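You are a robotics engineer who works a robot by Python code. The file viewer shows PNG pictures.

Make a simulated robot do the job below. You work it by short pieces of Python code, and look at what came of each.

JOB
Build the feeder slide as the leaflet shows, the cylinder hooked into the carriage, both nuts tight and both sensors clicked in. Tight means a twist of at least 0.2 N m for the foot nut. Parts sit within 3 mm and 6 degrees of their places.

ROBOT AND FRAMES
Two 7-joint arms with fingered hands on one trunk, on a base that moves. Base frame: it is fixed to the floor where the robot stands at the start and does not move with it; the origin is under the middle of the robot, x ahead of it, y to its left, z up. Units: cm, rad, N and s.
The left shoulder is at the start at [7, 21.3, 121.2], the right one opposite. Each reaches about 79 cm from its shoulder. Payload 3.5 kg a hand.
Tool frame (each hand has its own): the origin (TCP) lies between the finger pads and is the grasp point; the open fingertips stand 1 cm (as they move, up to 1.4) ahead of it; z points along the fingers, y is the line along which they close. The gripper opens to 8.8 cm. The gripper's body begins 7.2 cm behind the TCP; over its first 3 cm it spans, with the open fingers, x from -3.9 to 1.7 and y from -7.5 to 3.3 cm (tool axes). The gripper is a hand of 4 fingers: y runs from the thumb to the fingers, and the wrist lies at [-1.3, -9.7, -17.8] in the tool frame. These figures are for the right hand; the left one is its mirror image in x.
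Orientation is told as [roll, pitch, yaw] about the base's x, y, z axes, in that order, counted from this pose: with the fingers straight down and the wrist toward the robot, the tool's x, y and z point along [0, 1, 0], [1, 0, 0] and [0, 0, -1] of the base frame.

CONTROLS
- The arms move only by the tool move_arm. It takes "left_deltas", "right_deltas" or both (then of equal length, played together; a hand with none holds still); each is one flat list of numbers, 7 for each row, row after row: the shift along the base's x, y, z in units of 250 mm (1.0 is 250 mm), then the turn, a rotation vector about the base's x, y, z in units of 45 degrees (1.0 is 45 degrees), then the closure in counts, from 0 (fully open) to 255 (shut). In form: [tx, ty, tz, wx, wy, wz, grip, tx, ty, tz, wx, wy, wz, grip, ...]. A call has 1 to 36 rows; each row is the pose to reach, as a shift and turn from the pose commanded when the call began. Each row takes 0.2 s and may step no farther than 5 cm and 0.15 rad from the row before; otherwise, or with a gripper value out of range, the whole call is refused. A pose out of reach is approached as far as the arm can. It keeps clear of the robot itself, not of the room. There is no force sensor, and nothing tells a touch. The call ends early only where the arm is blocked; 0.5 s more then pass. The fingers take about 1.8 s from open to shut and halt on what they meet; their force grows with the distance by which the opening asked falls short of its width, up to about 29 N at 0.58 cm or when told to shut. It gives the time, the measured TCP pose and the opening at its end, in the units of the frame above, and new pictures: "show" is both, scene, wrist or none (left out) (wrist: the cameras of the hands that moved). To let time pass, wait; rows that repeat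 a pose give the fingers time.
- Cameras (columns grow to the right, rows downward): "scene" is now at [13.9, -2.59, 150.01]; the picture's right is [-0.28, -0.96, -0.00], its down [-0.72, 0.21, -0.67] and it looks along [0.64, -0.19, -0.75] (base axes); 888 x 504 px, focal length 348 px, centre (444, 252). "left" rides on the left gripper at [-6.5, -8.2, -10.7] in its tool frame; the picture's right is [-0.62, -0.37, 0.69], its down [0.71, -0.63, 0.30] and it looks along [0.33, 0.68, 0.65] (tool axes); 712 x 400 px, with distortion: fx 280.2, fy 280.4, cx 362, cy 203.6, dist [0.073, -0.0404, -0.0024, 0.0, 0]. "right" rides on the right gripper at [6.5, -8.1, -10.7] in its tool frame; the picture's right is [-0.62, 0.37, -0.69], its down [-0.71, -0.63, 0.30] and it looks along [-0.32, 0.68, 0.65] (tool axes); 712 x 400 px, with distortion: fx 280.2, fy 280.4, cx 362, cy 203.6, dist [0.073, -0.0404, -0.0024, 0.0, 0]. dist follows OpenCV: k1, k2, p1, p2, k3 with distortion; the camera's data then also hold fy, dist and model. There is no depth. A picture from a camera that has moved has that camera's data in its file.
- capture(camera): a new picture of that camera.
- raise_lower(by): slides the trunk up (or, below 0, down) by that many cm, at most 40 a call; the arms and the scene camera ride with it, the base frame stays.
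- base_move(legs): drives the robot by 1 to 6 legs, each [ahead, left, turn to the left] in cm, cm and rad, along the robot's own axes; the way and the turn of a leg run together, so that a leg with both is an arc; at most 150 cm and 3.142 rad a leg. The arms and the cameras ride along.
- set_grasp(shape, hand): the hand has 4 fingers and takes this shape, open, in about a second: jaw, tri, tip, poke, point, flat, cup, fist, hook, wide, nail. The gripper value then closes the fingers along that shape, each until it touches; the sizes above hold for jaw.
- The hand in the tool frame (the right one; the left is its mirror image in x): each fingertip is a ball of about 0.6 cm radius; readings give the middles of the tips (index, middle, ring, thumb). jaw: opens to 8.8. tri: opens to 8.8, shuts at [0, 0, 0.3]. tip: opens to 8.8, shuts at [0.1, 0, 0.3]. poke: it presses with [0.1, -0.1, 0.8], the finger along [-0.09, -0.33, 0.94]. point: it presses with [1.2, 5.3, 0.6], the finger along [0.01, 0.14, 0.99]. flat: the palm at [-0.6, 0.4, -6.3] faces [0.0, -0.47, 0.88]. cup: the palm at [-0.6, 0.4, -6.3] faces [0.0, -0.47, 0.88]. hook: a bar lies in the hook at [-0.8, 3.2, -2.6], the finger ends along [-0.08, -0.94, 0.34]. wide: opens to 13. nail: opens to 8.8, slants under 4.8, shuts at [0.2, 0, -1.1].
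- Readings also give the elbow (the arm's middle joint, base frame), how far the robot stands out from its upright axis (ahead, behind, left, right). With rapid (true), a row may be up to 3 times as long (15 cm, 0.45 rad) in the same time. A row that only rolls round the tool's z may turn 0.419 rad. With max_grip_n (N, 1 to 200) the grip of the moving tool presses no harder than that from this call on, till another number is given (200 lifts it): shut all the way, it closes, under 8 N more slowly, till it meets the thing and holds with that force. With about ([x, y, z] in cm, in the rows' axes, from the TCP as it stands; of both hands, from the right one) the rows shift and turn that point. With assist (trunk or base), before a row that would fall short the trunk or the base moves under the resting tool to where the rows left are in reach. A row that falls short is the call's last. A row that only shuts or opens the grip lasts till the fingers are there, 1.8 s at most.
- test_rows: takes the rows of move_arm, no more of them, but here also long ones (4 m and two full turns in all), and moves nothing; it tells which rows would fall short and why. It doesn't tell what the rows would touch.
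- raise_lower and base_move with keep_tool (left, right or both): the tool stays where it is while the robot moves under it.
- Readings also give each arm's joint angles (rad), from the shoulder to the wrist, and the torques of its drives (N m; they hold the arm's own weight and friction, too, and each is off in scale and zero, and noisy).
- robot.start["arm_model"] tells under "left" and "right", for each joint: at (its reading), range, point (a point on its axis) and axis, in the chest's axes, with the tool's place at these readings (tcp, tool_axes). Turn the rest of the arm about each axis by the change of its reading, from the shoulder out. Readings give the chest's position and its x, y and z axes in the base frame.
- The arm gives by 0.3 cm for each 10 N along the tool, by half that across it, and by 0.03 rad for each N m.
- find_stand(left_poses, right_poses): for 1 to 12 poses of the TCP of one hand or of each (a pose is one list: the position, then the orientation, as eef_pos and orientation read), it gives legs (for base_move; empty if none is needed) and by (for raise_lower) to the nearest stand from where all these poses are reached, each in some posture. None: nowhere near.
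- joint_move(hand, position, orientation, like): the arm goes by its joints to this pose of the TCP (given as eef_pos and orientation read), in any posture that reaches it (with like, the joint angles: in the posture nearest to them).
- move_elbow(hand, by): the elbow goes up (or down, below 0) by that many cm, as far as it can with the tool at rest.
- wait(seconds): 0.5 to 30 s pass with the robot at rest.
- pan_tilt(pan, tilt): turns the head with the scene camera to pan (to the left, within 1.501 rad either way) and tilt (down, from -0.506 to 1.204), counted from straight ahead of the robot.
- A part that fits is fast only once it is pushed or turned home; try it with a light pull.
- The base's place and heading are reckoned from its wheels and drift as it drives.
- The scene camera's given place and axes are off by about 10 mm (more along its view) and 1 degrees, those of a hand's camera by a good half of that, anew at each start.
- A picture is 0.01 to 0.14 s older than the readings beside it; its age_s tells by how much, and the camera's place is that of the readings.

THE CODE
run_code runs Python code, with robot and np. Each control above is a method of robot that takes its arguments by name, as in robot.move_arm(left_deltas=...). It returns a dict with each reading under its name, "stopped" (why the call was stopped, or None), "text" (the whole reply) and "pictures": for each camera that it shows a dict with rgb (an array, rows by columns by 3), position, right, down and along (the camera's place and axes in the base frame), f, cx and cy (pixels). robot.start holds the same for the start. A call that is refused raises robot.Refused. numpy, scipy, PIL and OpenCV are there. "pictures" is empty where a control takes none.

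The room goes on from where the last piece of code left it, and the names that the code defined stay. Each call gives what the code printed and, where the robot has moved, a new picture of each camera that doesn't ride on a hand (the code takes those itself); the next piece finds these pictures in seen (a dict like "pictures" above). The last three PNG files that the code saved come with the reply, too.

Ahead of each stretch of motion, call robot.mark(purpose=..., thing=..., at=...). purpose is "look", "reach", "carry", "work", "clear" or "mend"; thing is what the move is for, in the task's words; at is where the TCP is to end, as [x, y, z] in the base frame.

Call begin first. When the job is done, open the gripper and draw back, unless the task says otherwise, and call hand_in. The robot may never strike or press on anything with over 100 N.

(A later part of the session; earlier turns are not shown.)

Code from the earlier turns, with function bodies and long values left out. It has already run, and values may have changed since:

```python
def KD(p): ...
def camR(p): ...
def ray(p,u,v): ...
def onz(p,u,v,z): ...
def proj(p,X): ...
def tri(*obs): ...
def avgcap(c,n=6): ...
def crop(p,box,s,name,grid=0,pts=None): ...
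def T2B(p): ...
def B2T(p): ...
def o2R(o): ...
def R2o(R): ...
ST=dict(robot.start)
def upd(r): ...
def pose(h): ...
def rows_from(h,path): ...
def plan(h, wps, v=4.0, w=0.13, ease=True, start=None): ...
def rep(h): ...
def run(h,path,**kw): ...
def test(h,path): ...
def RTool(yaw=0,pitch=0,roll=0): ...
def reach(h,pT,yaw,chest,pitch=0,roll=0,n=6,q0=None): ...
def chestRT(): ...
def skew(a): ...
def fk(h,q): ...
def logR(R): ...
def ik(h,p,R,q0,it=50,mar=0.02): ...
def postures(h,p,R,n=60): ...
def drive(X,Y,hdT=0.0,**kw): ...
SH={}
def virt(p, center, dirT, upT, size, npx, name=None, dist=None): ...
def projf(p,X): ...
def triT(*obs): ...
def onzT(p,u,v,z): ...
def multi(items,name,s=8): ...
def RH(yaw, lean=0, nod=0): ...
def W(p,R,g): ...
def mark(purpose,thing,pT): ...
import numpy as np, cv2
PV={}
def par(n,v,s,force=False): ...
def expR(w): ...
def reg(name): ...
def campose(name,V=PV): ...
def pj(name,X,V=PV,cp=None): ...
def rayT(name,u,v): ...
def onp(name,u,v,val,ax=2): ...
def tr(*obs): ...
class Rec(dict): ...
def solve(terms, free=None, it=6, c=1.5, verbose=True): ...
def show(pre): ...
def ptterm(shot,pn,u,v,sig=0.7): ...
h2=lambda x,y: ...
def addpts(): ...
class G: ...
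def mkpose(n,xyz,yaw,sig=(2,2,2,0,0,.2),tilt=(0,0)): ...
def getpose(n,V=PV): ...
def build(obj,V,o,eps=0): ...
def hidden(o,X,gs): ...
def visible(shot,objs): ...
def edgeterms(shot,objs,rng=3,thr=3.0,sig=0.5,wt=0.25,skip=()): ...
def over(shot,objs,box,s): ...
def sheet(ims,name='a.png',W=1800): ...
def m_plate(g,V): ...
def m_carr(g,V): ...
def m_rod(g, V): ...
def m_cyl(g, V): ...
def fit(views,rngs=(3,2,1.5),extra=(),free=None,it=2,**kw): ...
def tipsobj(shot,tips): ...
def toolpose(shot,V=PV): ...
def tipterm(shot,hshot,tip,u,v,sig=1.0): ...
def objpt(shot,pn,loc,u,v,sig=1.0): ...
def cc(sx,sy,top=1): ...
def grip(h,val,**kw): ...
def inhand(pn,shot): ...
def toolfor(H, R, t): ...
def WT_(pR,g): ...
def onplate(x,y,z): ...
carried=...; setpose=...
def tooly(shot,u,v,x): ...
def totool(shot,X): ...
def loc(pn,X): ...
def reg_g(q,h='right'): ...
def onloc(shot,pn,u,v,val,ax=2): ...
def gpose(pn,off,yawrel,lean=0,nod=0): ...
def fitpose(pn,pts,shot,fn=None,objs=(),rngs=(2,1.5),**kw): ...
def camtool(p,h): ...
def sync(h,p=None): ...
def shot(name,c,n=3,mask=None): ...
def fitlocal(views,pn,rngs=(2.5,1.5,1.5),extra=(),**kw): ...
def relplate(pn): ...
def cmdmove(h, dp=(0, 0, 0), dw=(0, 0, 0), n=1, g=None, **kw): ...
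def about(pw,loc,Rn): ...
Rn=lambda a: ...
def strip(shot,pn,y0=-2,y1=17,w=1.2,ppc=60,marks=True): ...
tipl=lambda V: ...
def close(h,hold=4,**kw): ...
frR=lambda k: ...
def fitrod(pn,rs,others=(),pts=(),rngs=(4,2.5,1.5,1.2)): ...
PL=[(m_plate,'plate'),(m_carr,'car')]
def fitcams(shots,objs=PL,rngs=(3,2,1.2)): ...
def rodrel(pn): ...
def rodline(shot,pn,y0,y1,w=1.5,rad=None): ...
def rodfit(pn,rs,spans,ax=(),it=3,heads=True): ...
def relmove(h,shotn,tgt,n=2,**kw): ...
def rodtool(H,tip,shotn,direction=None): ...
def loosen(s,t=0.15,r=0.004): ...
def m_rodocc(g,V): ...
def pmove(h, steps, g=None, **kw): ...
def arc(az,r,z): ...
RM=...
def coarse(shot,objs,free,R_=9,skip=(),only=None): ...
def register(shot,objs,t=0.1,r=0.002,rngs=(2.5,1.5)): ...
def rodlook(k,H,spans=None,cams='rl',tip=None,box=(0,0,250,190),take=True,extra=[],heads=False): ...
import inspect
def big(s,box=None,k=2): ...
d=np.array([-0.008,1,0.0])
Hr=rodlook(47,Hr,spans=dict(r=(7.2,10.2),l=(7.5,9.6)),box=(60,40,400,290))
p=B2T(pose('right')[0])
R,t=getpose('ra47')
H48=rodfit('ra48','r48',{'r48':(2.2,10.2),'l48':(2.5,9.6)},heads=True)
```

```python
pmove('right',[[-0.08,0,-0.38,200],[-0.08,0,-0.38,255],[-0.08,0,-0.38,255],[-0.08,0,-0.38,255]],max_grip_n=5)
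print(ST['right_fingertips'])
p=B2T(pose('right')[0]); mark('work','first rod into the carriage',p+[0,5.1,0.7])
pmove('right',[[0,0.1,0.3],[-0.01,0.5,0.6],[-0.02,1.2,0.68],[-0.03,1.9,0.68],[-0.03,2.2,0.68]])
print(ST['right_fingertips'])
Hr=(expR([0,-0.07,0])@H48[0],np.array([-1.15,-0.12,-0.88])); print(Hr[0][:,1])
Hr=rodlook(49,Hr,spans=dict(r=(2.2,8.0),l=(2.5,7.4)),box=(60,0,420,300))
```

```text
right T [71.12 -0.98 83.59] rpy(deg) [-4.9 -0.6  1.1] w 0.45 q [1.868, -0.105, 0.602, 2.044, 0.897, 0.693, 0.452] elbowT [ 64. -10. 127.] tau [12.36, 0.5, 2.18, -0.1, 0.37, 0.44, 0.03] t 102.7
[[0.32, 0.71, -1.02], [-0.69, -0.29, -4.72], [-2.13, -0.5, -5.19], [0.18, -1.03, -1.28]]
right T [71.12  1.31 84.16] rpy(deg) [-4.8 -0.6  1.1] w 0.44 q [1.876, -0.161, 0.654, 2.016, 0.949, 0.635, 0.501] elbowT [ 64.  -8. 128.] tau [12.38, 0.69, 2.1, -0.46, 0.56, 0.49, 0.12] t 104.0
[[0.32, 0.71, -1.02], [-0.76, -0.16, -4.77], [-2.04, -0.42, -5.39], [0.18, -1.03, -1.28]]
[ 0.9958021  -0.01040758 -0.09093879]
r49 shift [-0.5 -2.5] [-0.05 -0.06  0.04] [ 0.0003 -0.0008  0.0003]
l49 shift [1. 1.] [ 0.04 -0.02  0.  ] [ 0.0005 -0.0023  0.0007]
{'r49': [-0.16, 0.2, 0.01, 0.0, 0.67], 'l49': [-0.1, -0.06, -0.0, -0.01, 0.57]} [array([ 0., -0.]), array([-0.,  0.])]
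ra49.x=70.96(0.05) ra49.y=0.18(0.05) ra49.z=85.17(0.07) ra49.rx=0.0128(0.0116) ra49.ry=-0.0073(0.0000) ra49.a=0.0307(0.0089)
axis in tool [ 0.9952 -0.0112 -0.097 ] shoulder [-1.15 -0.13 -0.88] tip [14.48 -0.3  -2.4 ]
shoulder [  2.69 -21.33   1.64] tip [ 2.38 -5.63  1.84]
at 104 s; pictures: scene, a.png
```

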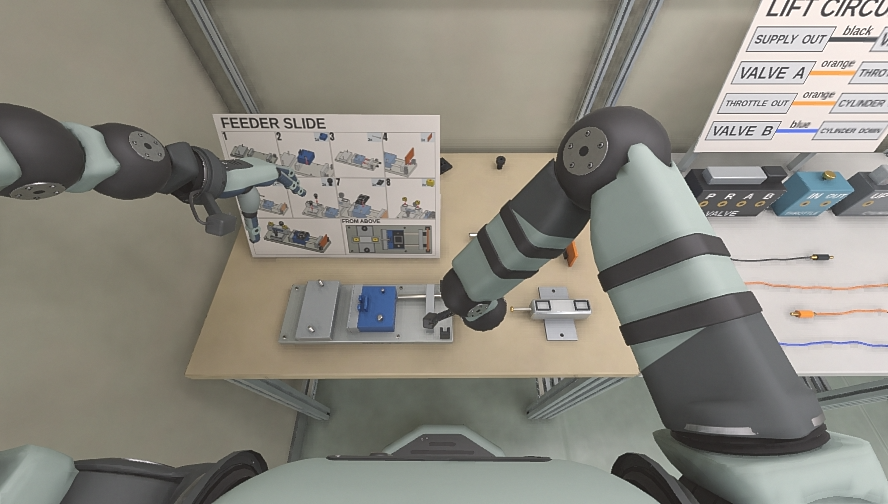

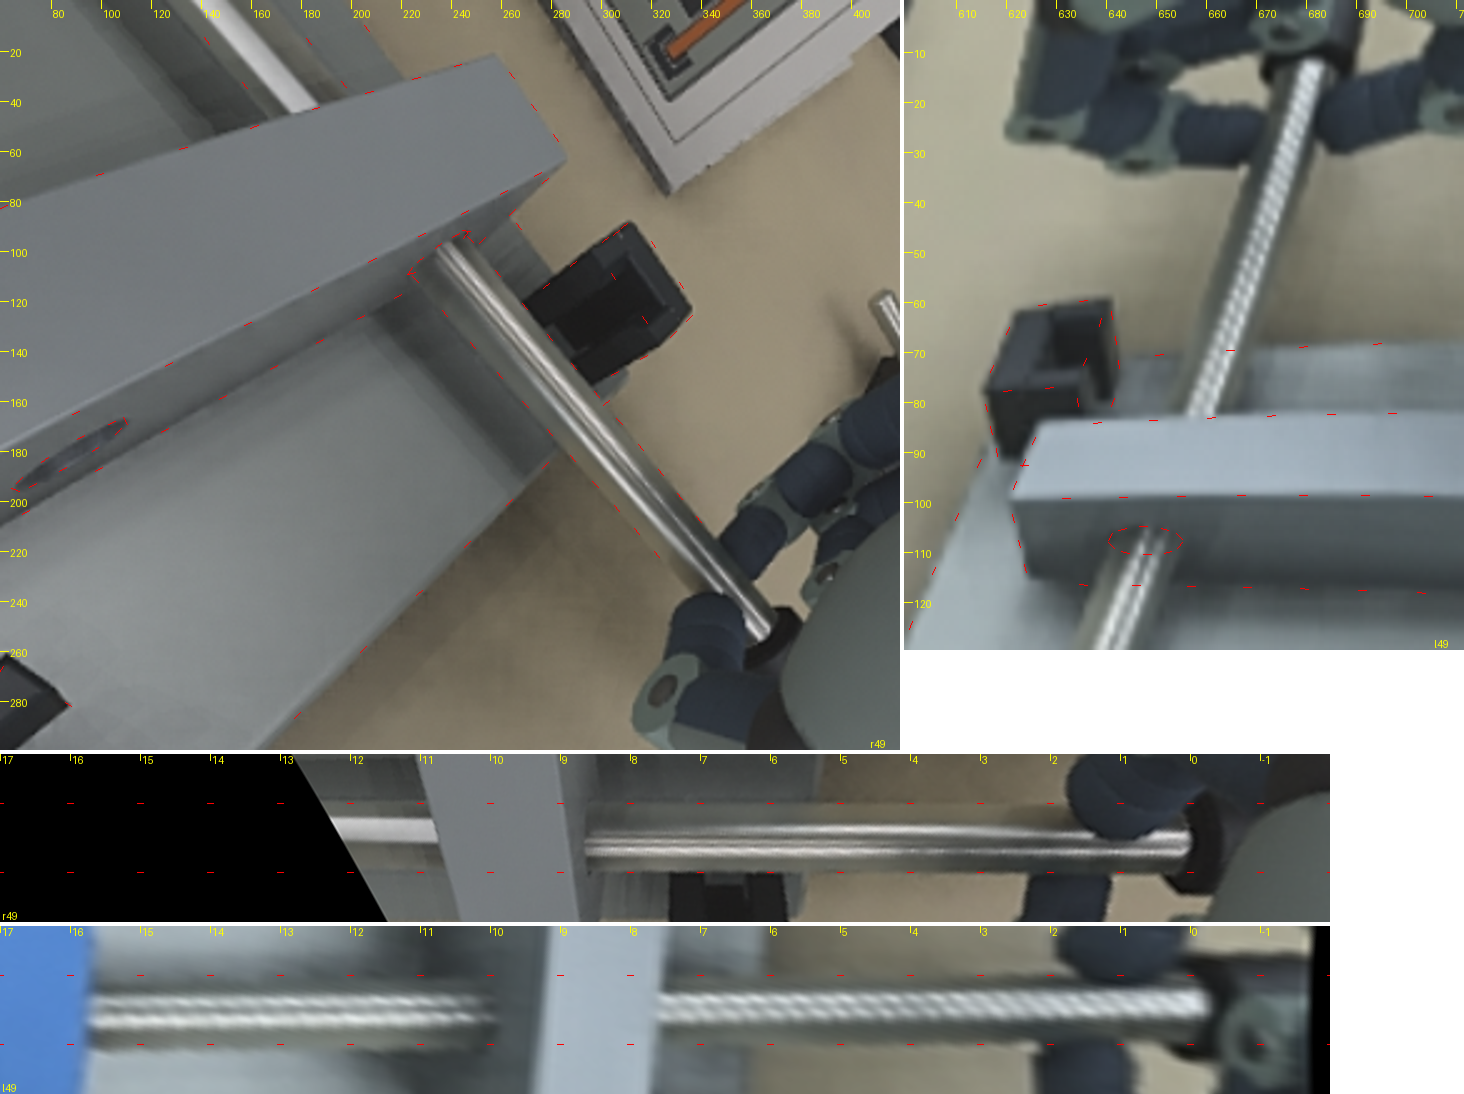

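```python
pmove('right',[[-0.03,0.3,0.06],[-0.04,0.65,0.06],[-0.04,1.0,0.06],[-0.05,1.35,0.06]])
print(ST['right_fingertips'])
Hr=rodlook(50,Hr,spans=dict(r=(2.2,6.8),l=(2.5,6.0)),box=(60,0,420,300))
```

```text
right T [71.03  2.53 84.32] rpy(deg) [-5.  -0.7  1. ] w 0.46 q [1.873, -0.197, 0.677, 1.988, 0.976, 0.606, 0.524] elbowT [ 63.  -7. 128.] tau [11.5, 0.52, 2.94, -0.27, 0.31, 0.53, 0.12] t 105.2
[[0.32, 0.71, -1.02], [-0.76, -0.16, -4.77], [-2.04, -0.42, -5.39], [0.18, -1.03, -1.28]]
r50 shift [ 1. -1.] [-0.02 -0.    0.01] [-0.0019  0.0001  0.001 ]
l50 shift [1. 1.] [ 0.03 -0.02  0.  ] [ 0.0006 -0.0023  0.0008]
{'r50': [-0.2, 0.2, -0.0, 0.0, 0.69], 'l50': [-0.08, -0.08, 0.01, 0.01, 0.65]} [array([ 0., -0.]), array([-0.,  0.])]
ra50.x=70.88(0.06) ra50.y=1.45(0.05) ra50.z=85.23(0.08) ra50.rx=0.0163(0.0156) ra50.ry=-0.0071(0.0000) ra50.a=0.0247(0.0122)
axis in tool [ 0.9944 -0.0055 -0.1052] shoulder [-1.14 -0.13 -0.8 ] tip [14.47 -0.22 -2.45]
shoulder [  2.63 -20.05   1.69] tip [ 2.41 -4.35  1.95]
at 105 s; pictures: scene, a.png
```

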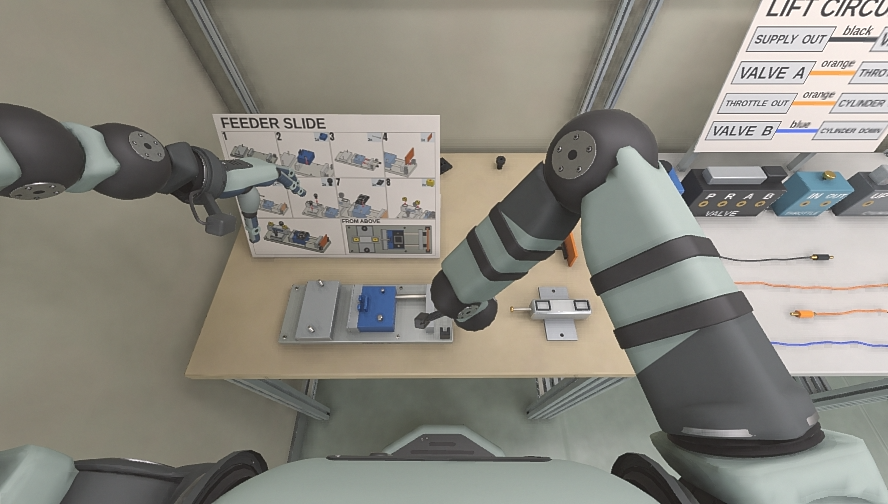

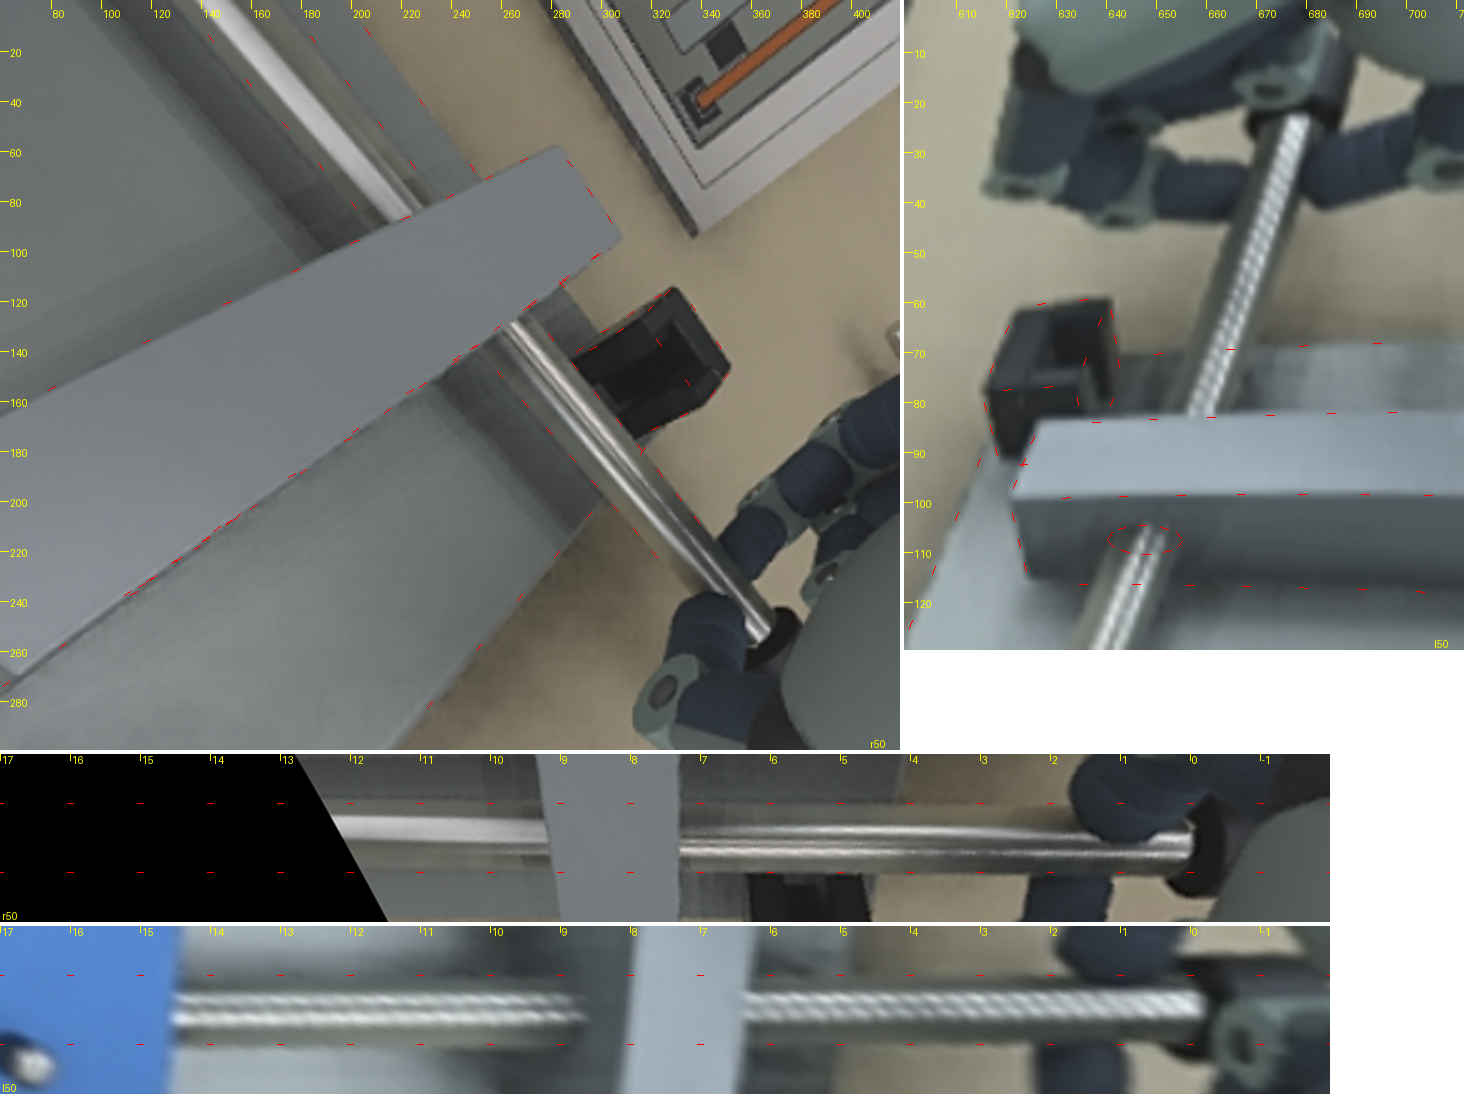

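```python
pmove('right',[[0,0.4,0.0],[-0.01,1.0,0.0],[-0.01,1.5,0.0],[-0.01,1.7,0.0]])
p=B2T(pose('right')[0]); mark('reach',"first rod's head",p+[3.0,-3.9,1.3])
pmove('right',[[0,0,0,185],[0,-1.0,0.2,160],[0.3,-2.4,0.6,135],[1.2,-3.6,1.0,110],[2.4,-3.9,1.25,100],[3.0,-3.9,1.3,100]])
print(ST['right_fingertips'])
shot('r51','right'); shot('l51','left',mask=SH['l25']['mask']); shot('s51','scene',mask=SH['s25']['mask'])
big('r51',k=2.4).save('a.png'); big('l51',(560,0,712,200),5).save('b.png')
def tipsT(h,s=None):
    if s is None: p,R=pose(h); p=B2T(p); R=np.array([B2T(c) for c in R.T]).T
    else: R,p=toolpose(s)
    return np.array([p+R@np.array(t) for t in ST[h+'_fingertips']])
print([loc('plate',t) for t in tipsT('right','r51')])
```

```text
right T [71.03  4.23 84.43] rpy(deg) [-4.9 -0.6  1.1] w 0.46 q [1.843, -0.206, 0.735, 1.946, 1.035, 0.586, 0.518] elbowT [ 63.  -6. 127.] tau [11.6, 0.72, 2.45, -0.7, 0.44, 0.59, -0.02] t 106.4
right T [73.98  0.36 85.67] rpy(deg) [-5.  -0.5  1.1] w 5.21 q [1.909, -0.063, 0.672, 1.969, 0.894, 0.592, 0.337] elbowT [ 64. -11. 129.] tau [12.94, 0.91, 2.23, -0.96, 0.36, 0.49, 0.05] t 108.9
[[-0.01, 3.32, -0.69], [-0.75, -0.35, -3.99], [-2.13, -0.54, -4.73], [0.03, -3.33, -0.94]]
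[array([  9.02, -21.1 ,   2.86]), array([  5.33, -21.58,   6.18]), array([  5.14, -22.89,   7.03]), array([  2.37, -21.09,   3.04])]
at 109 s; pictures: scene, a.png, b.png
```

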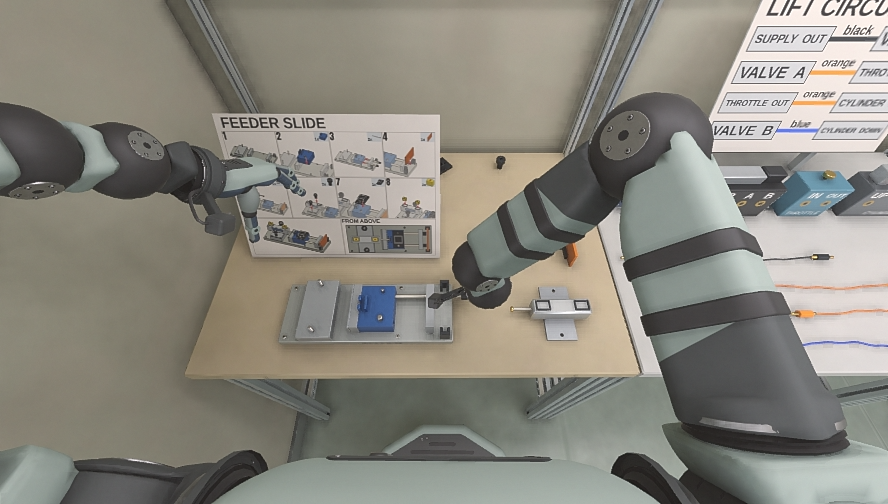

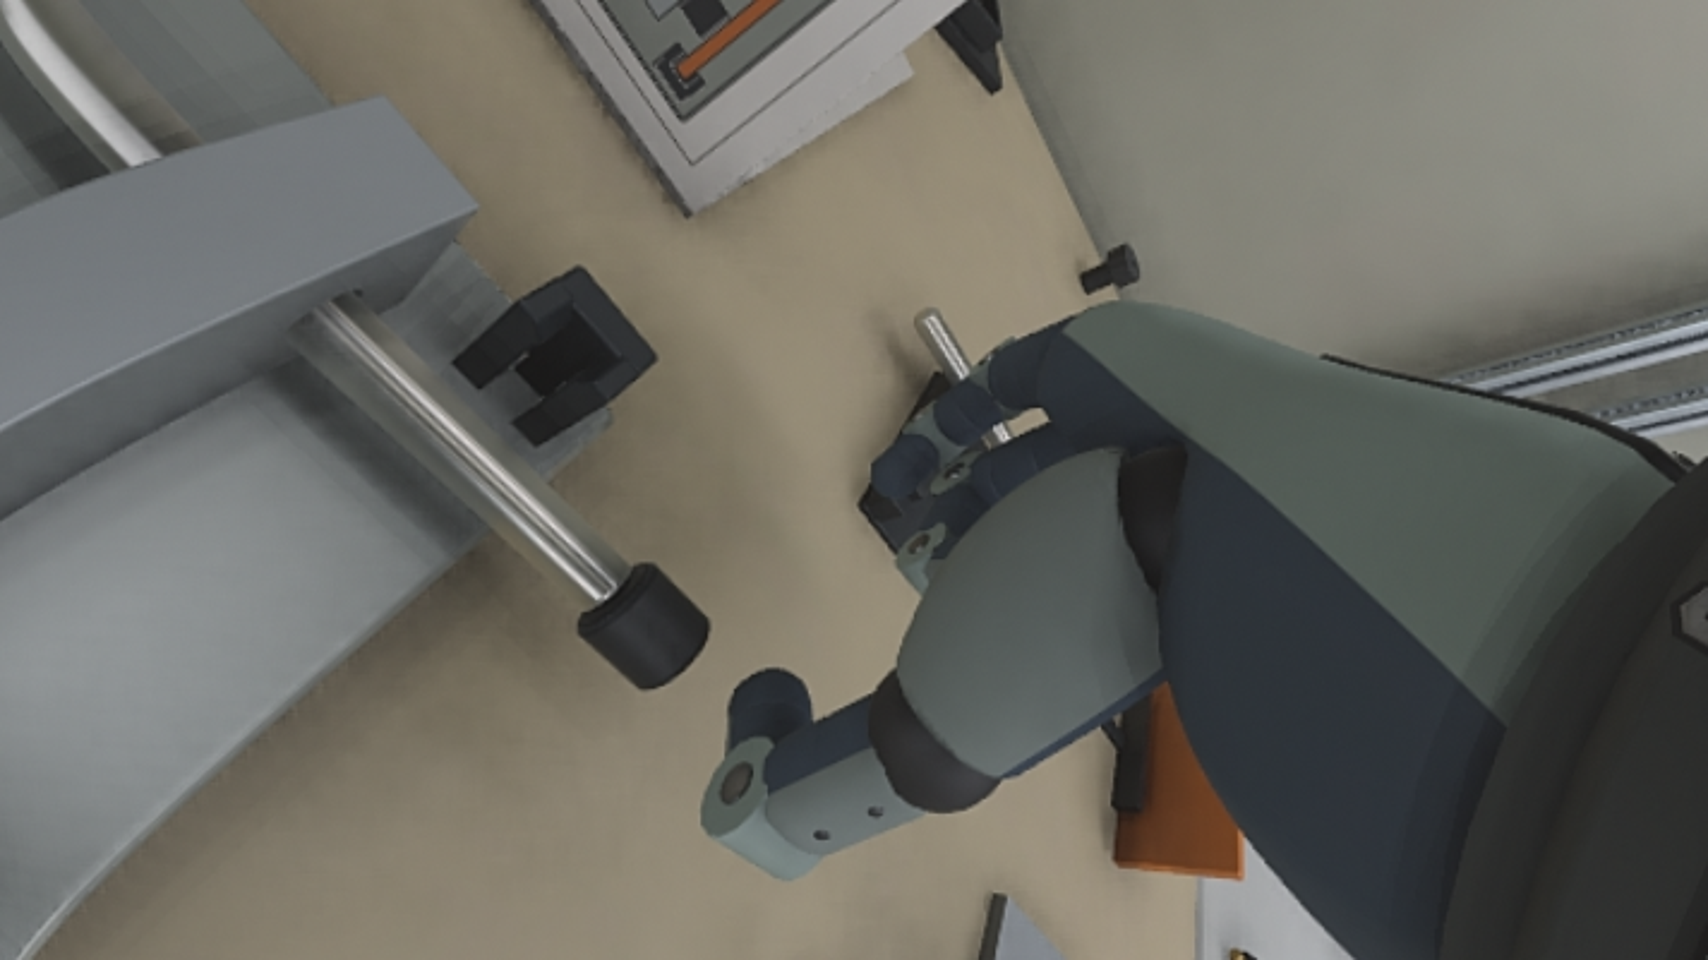

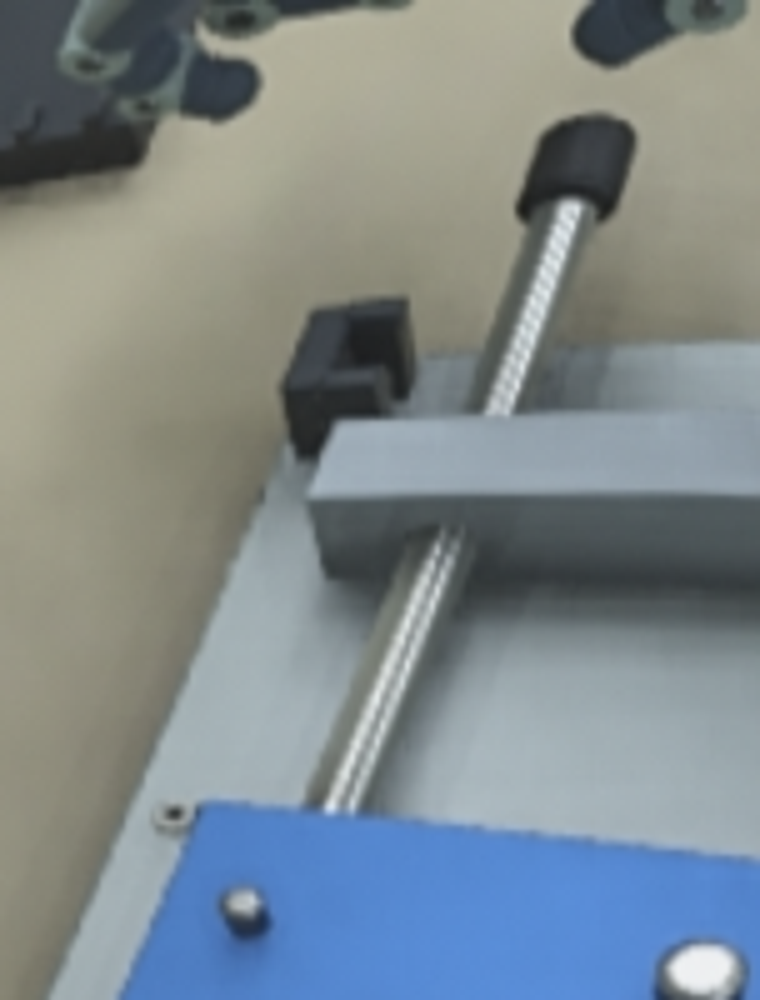

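```python
p=B2T(pose('right')[0]); mark('work','first rod home',p+[0.3,6.3,-1.3])
pmove('right',[[0.2,0,-0.7],[0.35,0.3,-1.25],[0.35,0.9,-1.3],[0.35,1.8,-1.3],[0.33,2.8,-1.3],[0.32,3.8,-1.3],[0.3,4.6,-1.3],[0.3,5.0,-1.3],[0.3,5.35,-1.3]])
print(ST['right_fingertips'])
shot('r52','right',mask=RM); shot('l52','left',mask=SH['l25']['mask'])
R,t=onplate(2.6,-13.7,1.7) if False else (getpose('plate')[0],getpose('plate')[1]+getpose('plate')[0]@np.array([2.6,-13.7,1.7]))
setpose('ra52',R,t,(.1,1,.1,.01,0,.01))
register('r52',PL+[(m_rodocc,'ra52')]); register('l52',PL+[(m_rodocc,'ra52')],t=.05)
print([loc('plate',t) for t in tipsT('right','r52')])
sheet([over('r52',PL+[(m_rod,'ra52')],(140,100,460,380),3),over('l52',PL+[(m_rod,'ra52')],(560,0,712,300),4),strip('r52','ra52',ppc=70)])
```

```text
right T [74.19  5.58 84.29] rpy(deg) [-5.1 -0.6  1.2] w 5.37 q [1.84, -0.206, 0.723, 1.806, 0.953, 0.517, 0.374] elbowT [ 63.  -6. 127.] tau [12.53, -0.23, 3.7, -1.94, -0.15, 0.76, 0.2] t 111.2
[[-0.01, 3.32, -0.69], [-0.75, -0.35, -3.99], [-2.13, -0.54, -4.73], [-0.19, -3.34, -0.79]]
r52 shift [-1.  -0.5] [ 0.05 -0.02 -0.04] [-0.0011 -0.0003  0.0012]
l52 shift [-1.5  0. ] [-0.05 -0.01  0.01] [ 0.0003  0.0007 -0.0003]
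[array([  9.35, -15.89,   1.44]), array([  5.64, -16.37,   4.76]), array([  5.46, -17.68,   5.61]), array([  2.69, -16.14,   1.48])]
at 111 s; pictures: scene, a.png
```

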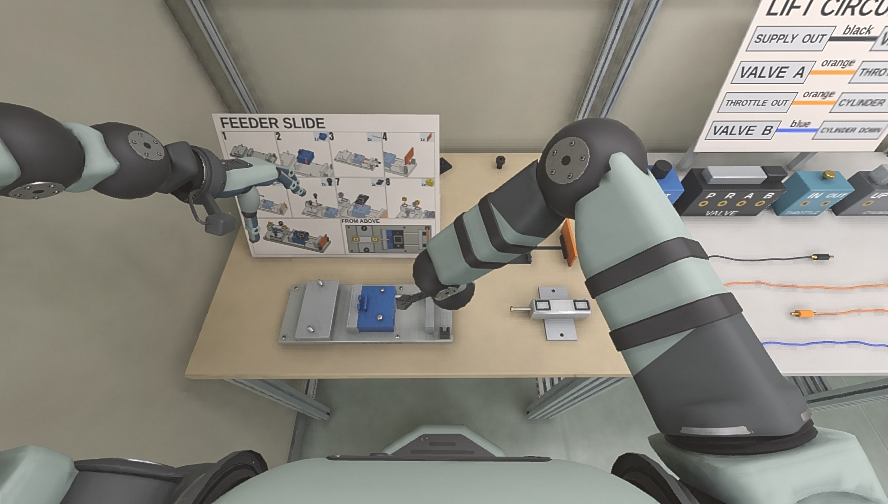

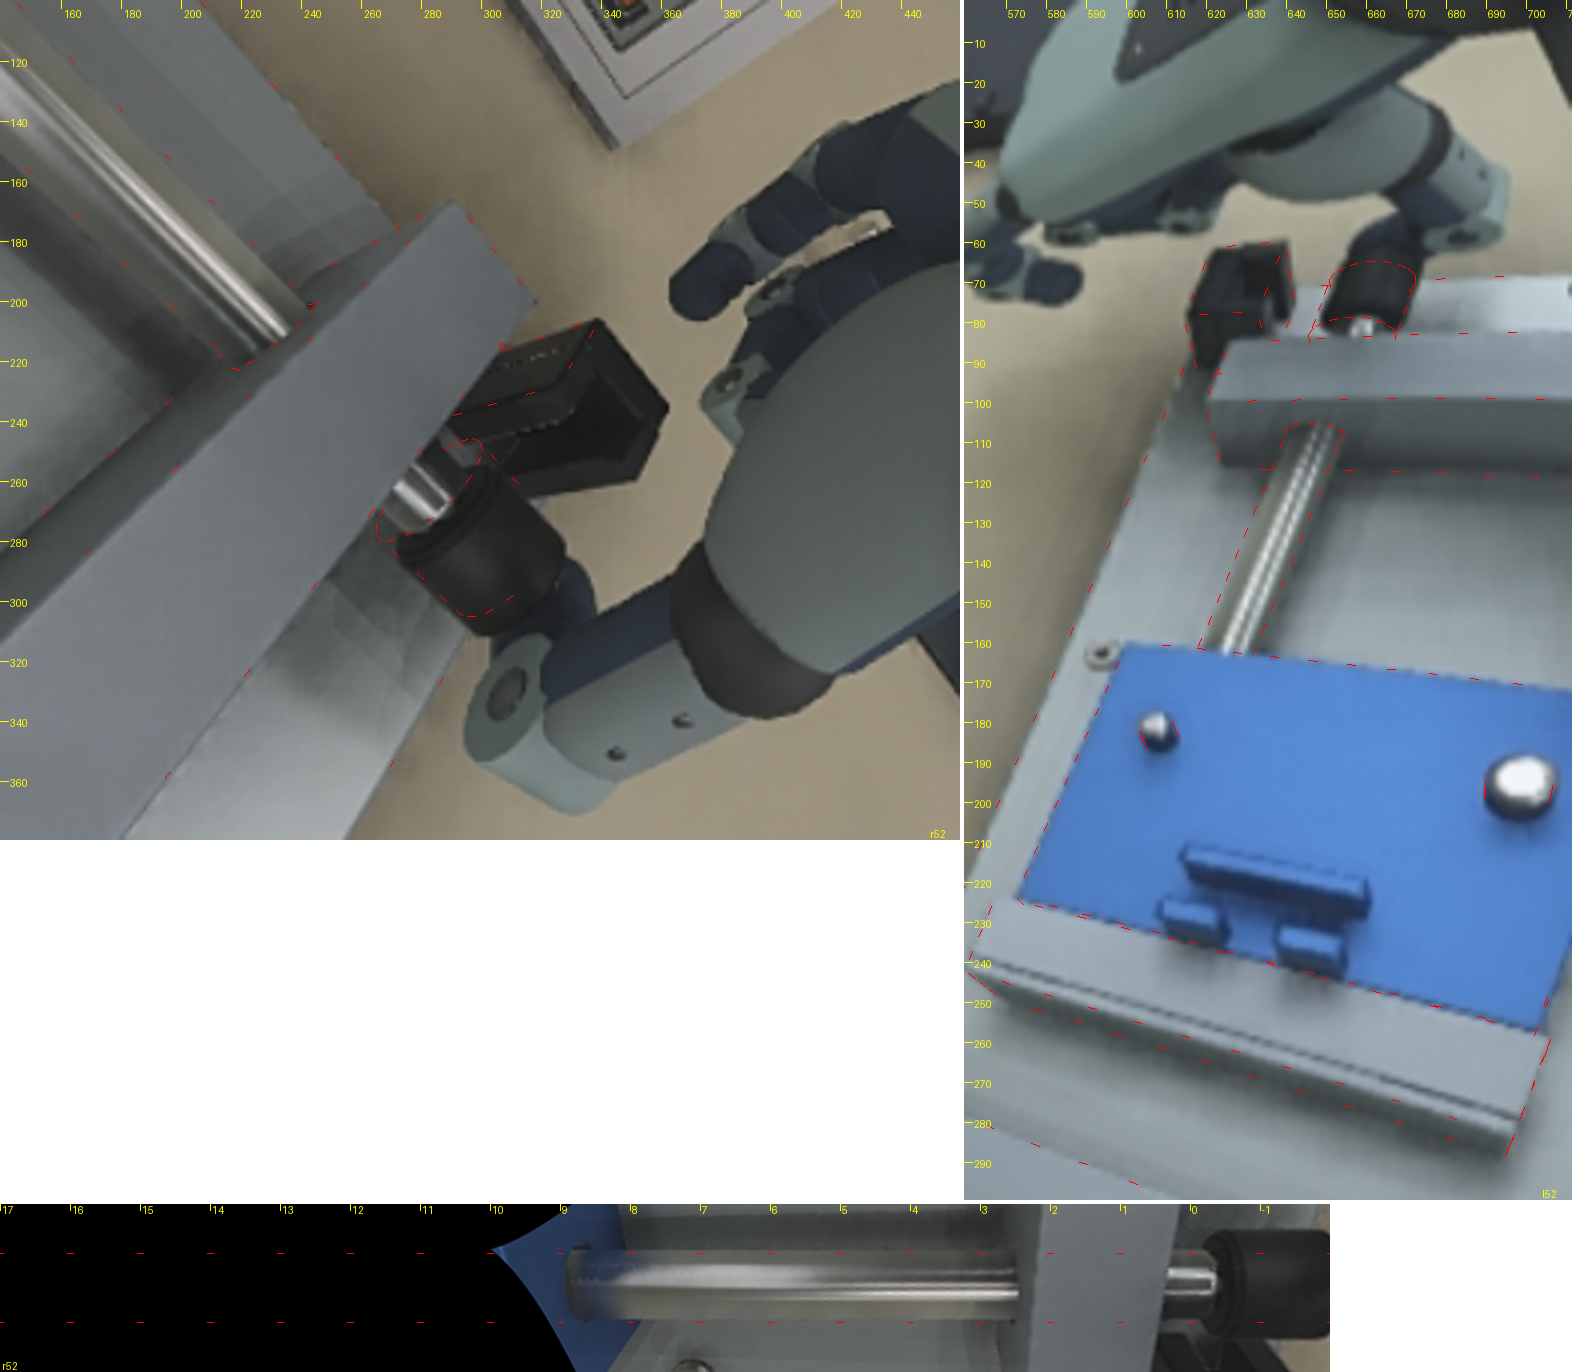

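```python
sheet([big('l51',(550,140,712,310),5),big('l52',(550,140,712,310),5),big('r52',(0,0,200,170),4)])
print({k:round(v,3) for k,v in PV.items() if k[:2] in ('P.','C.','R.') or k.startswith(('car.','plate.'))})
```

```text
{'P.hw': np.float64(6.126), 'P.y0': np.float64(-16.265), 'P.y1': np.float64(17.07), 'P.th': np.float64(1.4), 'P.pw': np.float64(5.988), 'P.py0': np.float64(6.754), 'P.py1': np.float64(13.151), 'P.ph': np.float64(2.045), 'P.lw': np.float64(4.464), 'P.ly0': np.float64(1.577), 'P.ly1': np.float64(3.51), 'P.lh': np.float64(3.237), 'P.ry0': np.float64(-12.714), 'P.ry1': np.float64(-11.175), 'P.hx': np.float64(2.595), 'P.hz': np.float64(1.7), 'P.hr': np.float64(0.517), 'P.sx': np.float64(4.741), 'P.sy': np.float64(9.853), 'P.sh': np.float64(2.0), 'P.sr': np.float64(0.264), 'P.uy0': np.float64(-15.743), 'P.uy1': np.float64(-13.883), 'P.ux0': np.float64(4.312), 'P.ux1': np.float64(5.748), 'P.uh': np.float64(2.681), 'C.hw': np.float64(4.16), 'C.hl': np.float64(3.275), 'C.h': np.float64(3.146), 'C.hz': np.float64(1.616), 'C.px': np.float64(2.772), 'C.py': np.float64(-0.983), 'C.pr1': np.float64(0.451), 'C.pr2': np.float64(0.29), 'C.ph': np.float64(1.001), 'R.r': np.float64(0.493), 'R.L': np.float64(15.601), 'R.hr': np.float64(0.783), 'R.hl': np.float64(1.44), 'plate.x': np.float64(68.033), 'plate.y': np.float64(21.473), 'plate.z': np.float64(83.534), 'plate.rx': 0.0, 'plate.ry': 0.0, 'plate.a': np.float64(0.011), 'car.x': 67.968, 'car.y': 19.721, 'car.z': 83.613, 'car.rx': 0.0, 'car.ry': 0.0, 'car.a': 0.003}
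at 111 s; pictures: a.png
```

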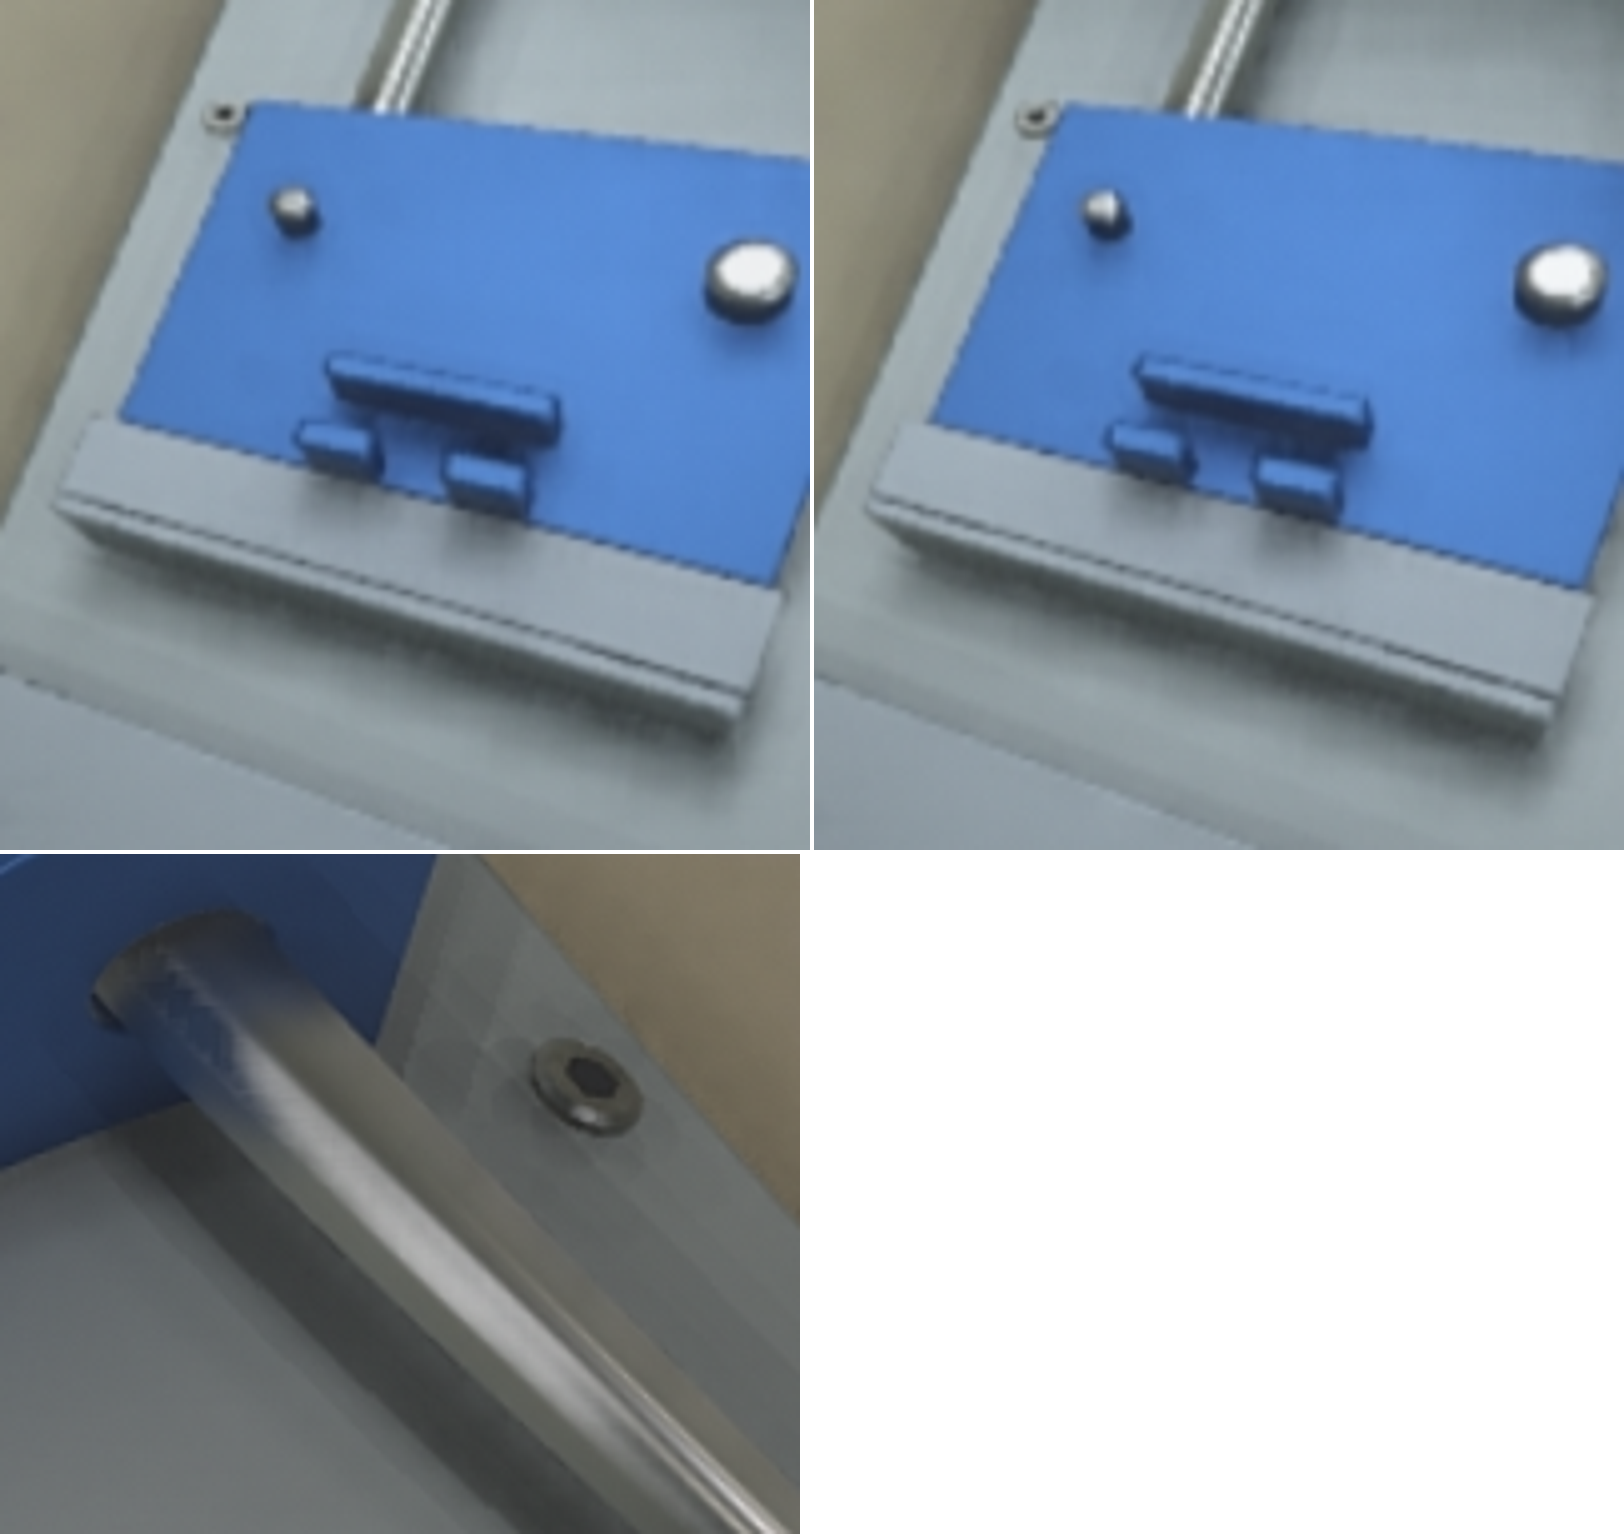

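```python
pmove('right',[[0,0.25,0.1],[0,0.55,0.15]])
print(ST['right_fingertips'])
def look53(k,ysh=-13.7,x=2.6):
    shot(f'r{k}','right',mask=RM); shot(f'l{k}','left',mask=SH['l25']['mask'])
    Rp,tp=getpose('plate'); setpose(f'ra{k}',Rp,tp+Rp@np.array([x,ysh,1.7]),(.1,1,.1,.01,0,.01))
    register(f'r{k}',PL+[(m_rodocc,f'ra{k}')])
    print([loc('plate',t) for t in tipsT('right',f'r{k}')])
    sheet([over(f'r{k}',PL+[(m_rod,f'ra{k}')],(140,100,460,380),3),big(f'l{k}',(550,40,712,310),4),strip(f'r{k}',f'ra{k}',ppc=70)])
look53(53)
```

```text
right T [74.36  6.39 84.41] rpy(deg) [-4.9 -0.6  1.2] w 5.4 q [1.827, -0.208, 0.749, 1.789, 0.976, 0.513, 0.372] elbowT [ 64.  -6. 126.] tau [12.01, 0.57, 2.61, -1.73, 0.47, 0.46, 0.1] t 111.9
[[-0.01, 3.32, -0.69], [-0.75, -0.35, -3.99], [-2.13, -0.54, -4.73], [0.1, -3.29, -0.76]]
r53 shift [ 0.  -4.5] [-0.11 -0.09 -0.04] [-0.0009 -0.0008  0.0007]
[array([  9.37, -15.15,   1.55]), array([  5.67, -15.65,   4.87]), array([  5.48, -16.96,   5.72]), array([  2.76, -15.11,   1.54])]
at 112 s; pictures: scene, a.png
```

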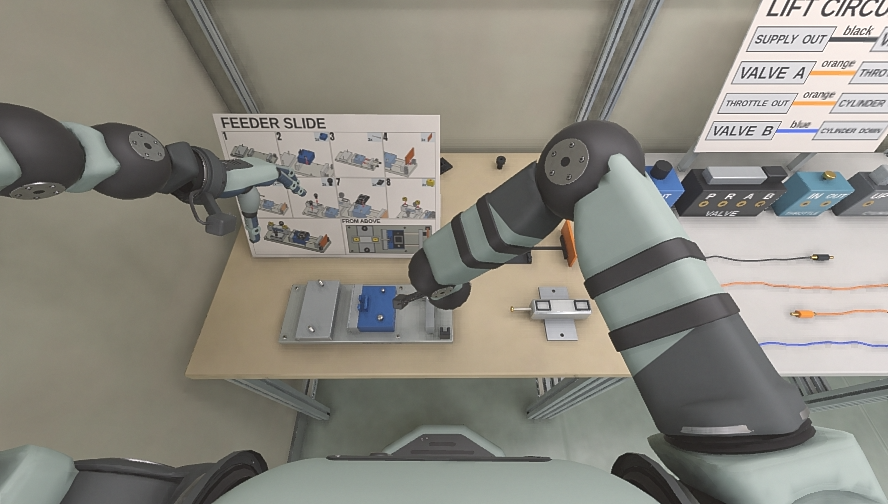

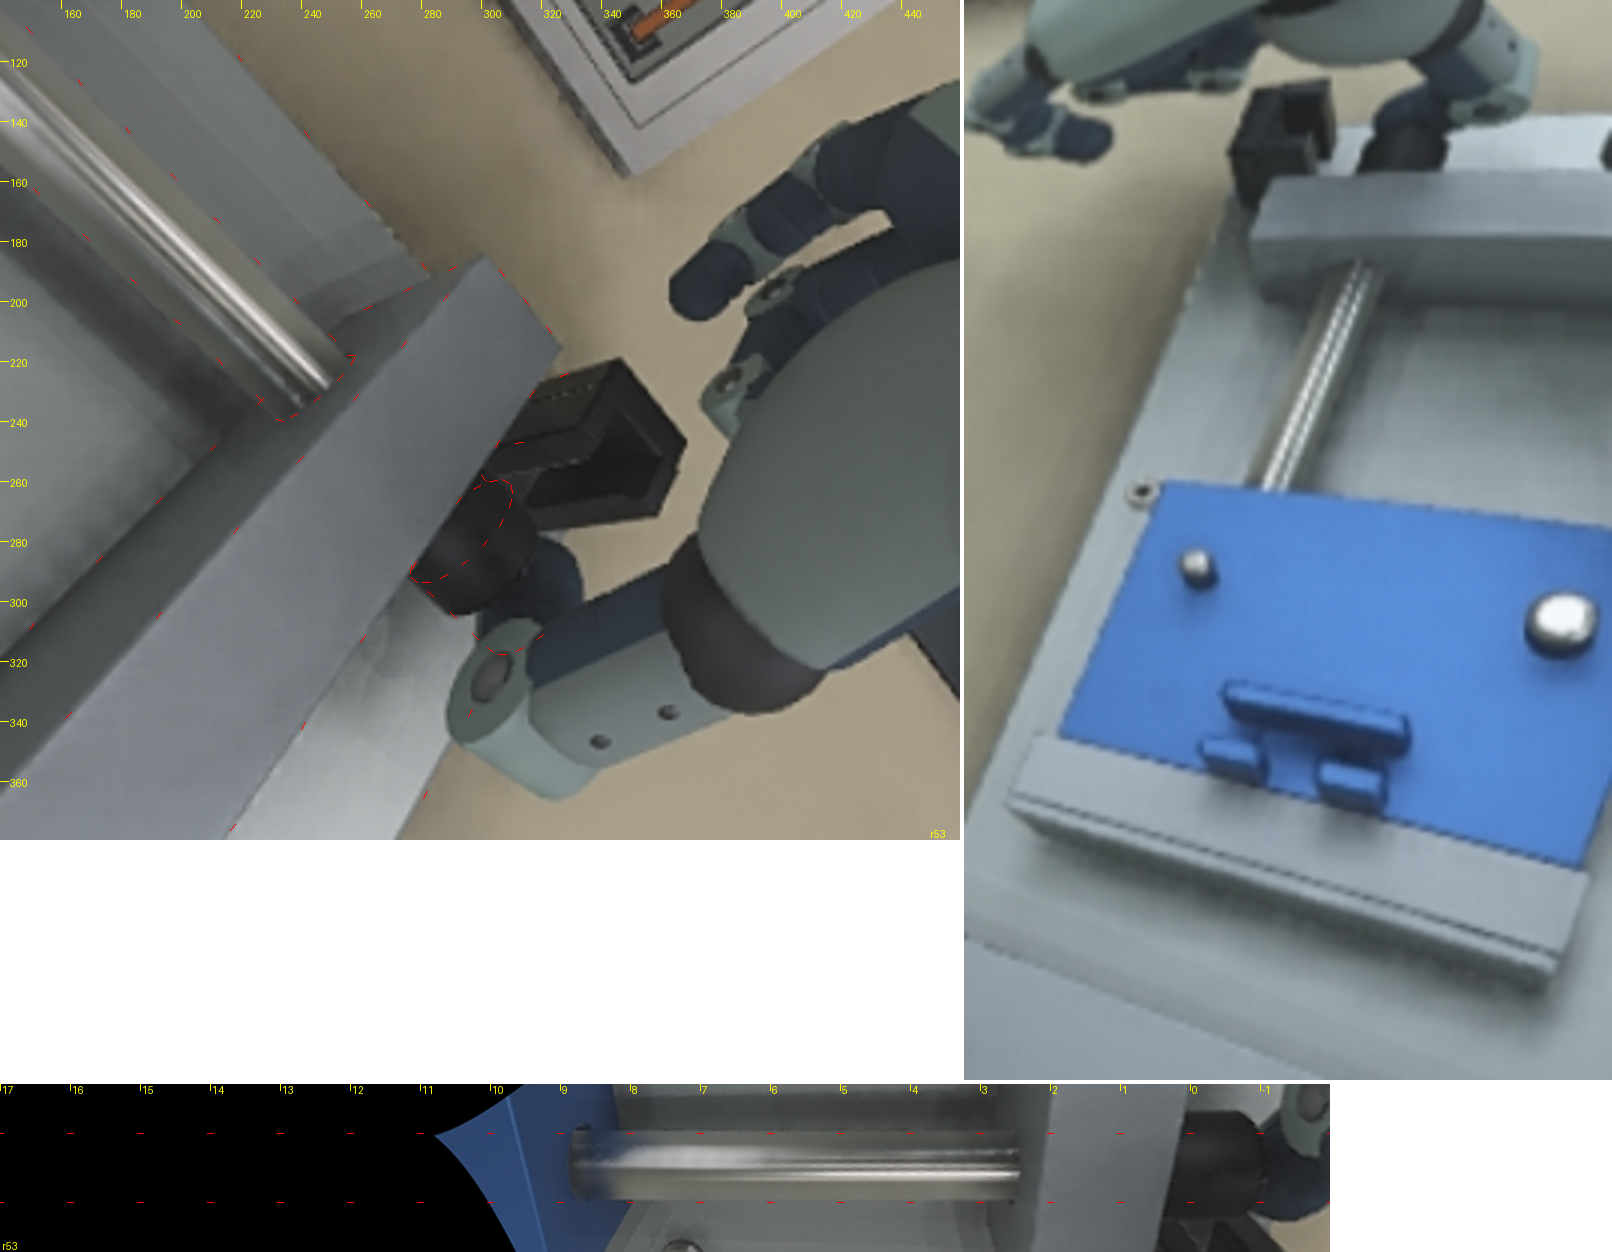

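```python
pmove('right',[[-0.08,0.3,0.1],[-0.1,0.62,0.12]])
print(ST['right_fingertips'])
look53(54,ysh=-12.71)
```

```text
right T [74.24  6.78 84.71] rpy(deg) [-5.1 -0.6  1.2] w 5.4 q [1.829, -0.222, 0.757, 1.78, 0.988, 0.501, 0.379] elbowT [ 64.  -6. 126.] tau [12.23, 0.15, 3.3, -2.12, -0.1, 0.83, 0.14] t 112.6
[[-0.01, 3.32, -0.69], [-0.75, -0.35, -3.99], [-2.13, -0.54, -4.73], [-0.19, -3.32, -0.79]]
r54 shift [ 5.  -4.5] [-0.12 -0.03 -0.21] [-0.0009 -0.0009  0.0003]
[array([  9.23, -14.7 ,   1.7 ]), array([  5.53, -15.18,   5.01]), array([  5.35, -16.5 ,   5.87]), array([  2.6 , -14.94,   1.74])]
at 113 s; pictures: scene, a.png
```

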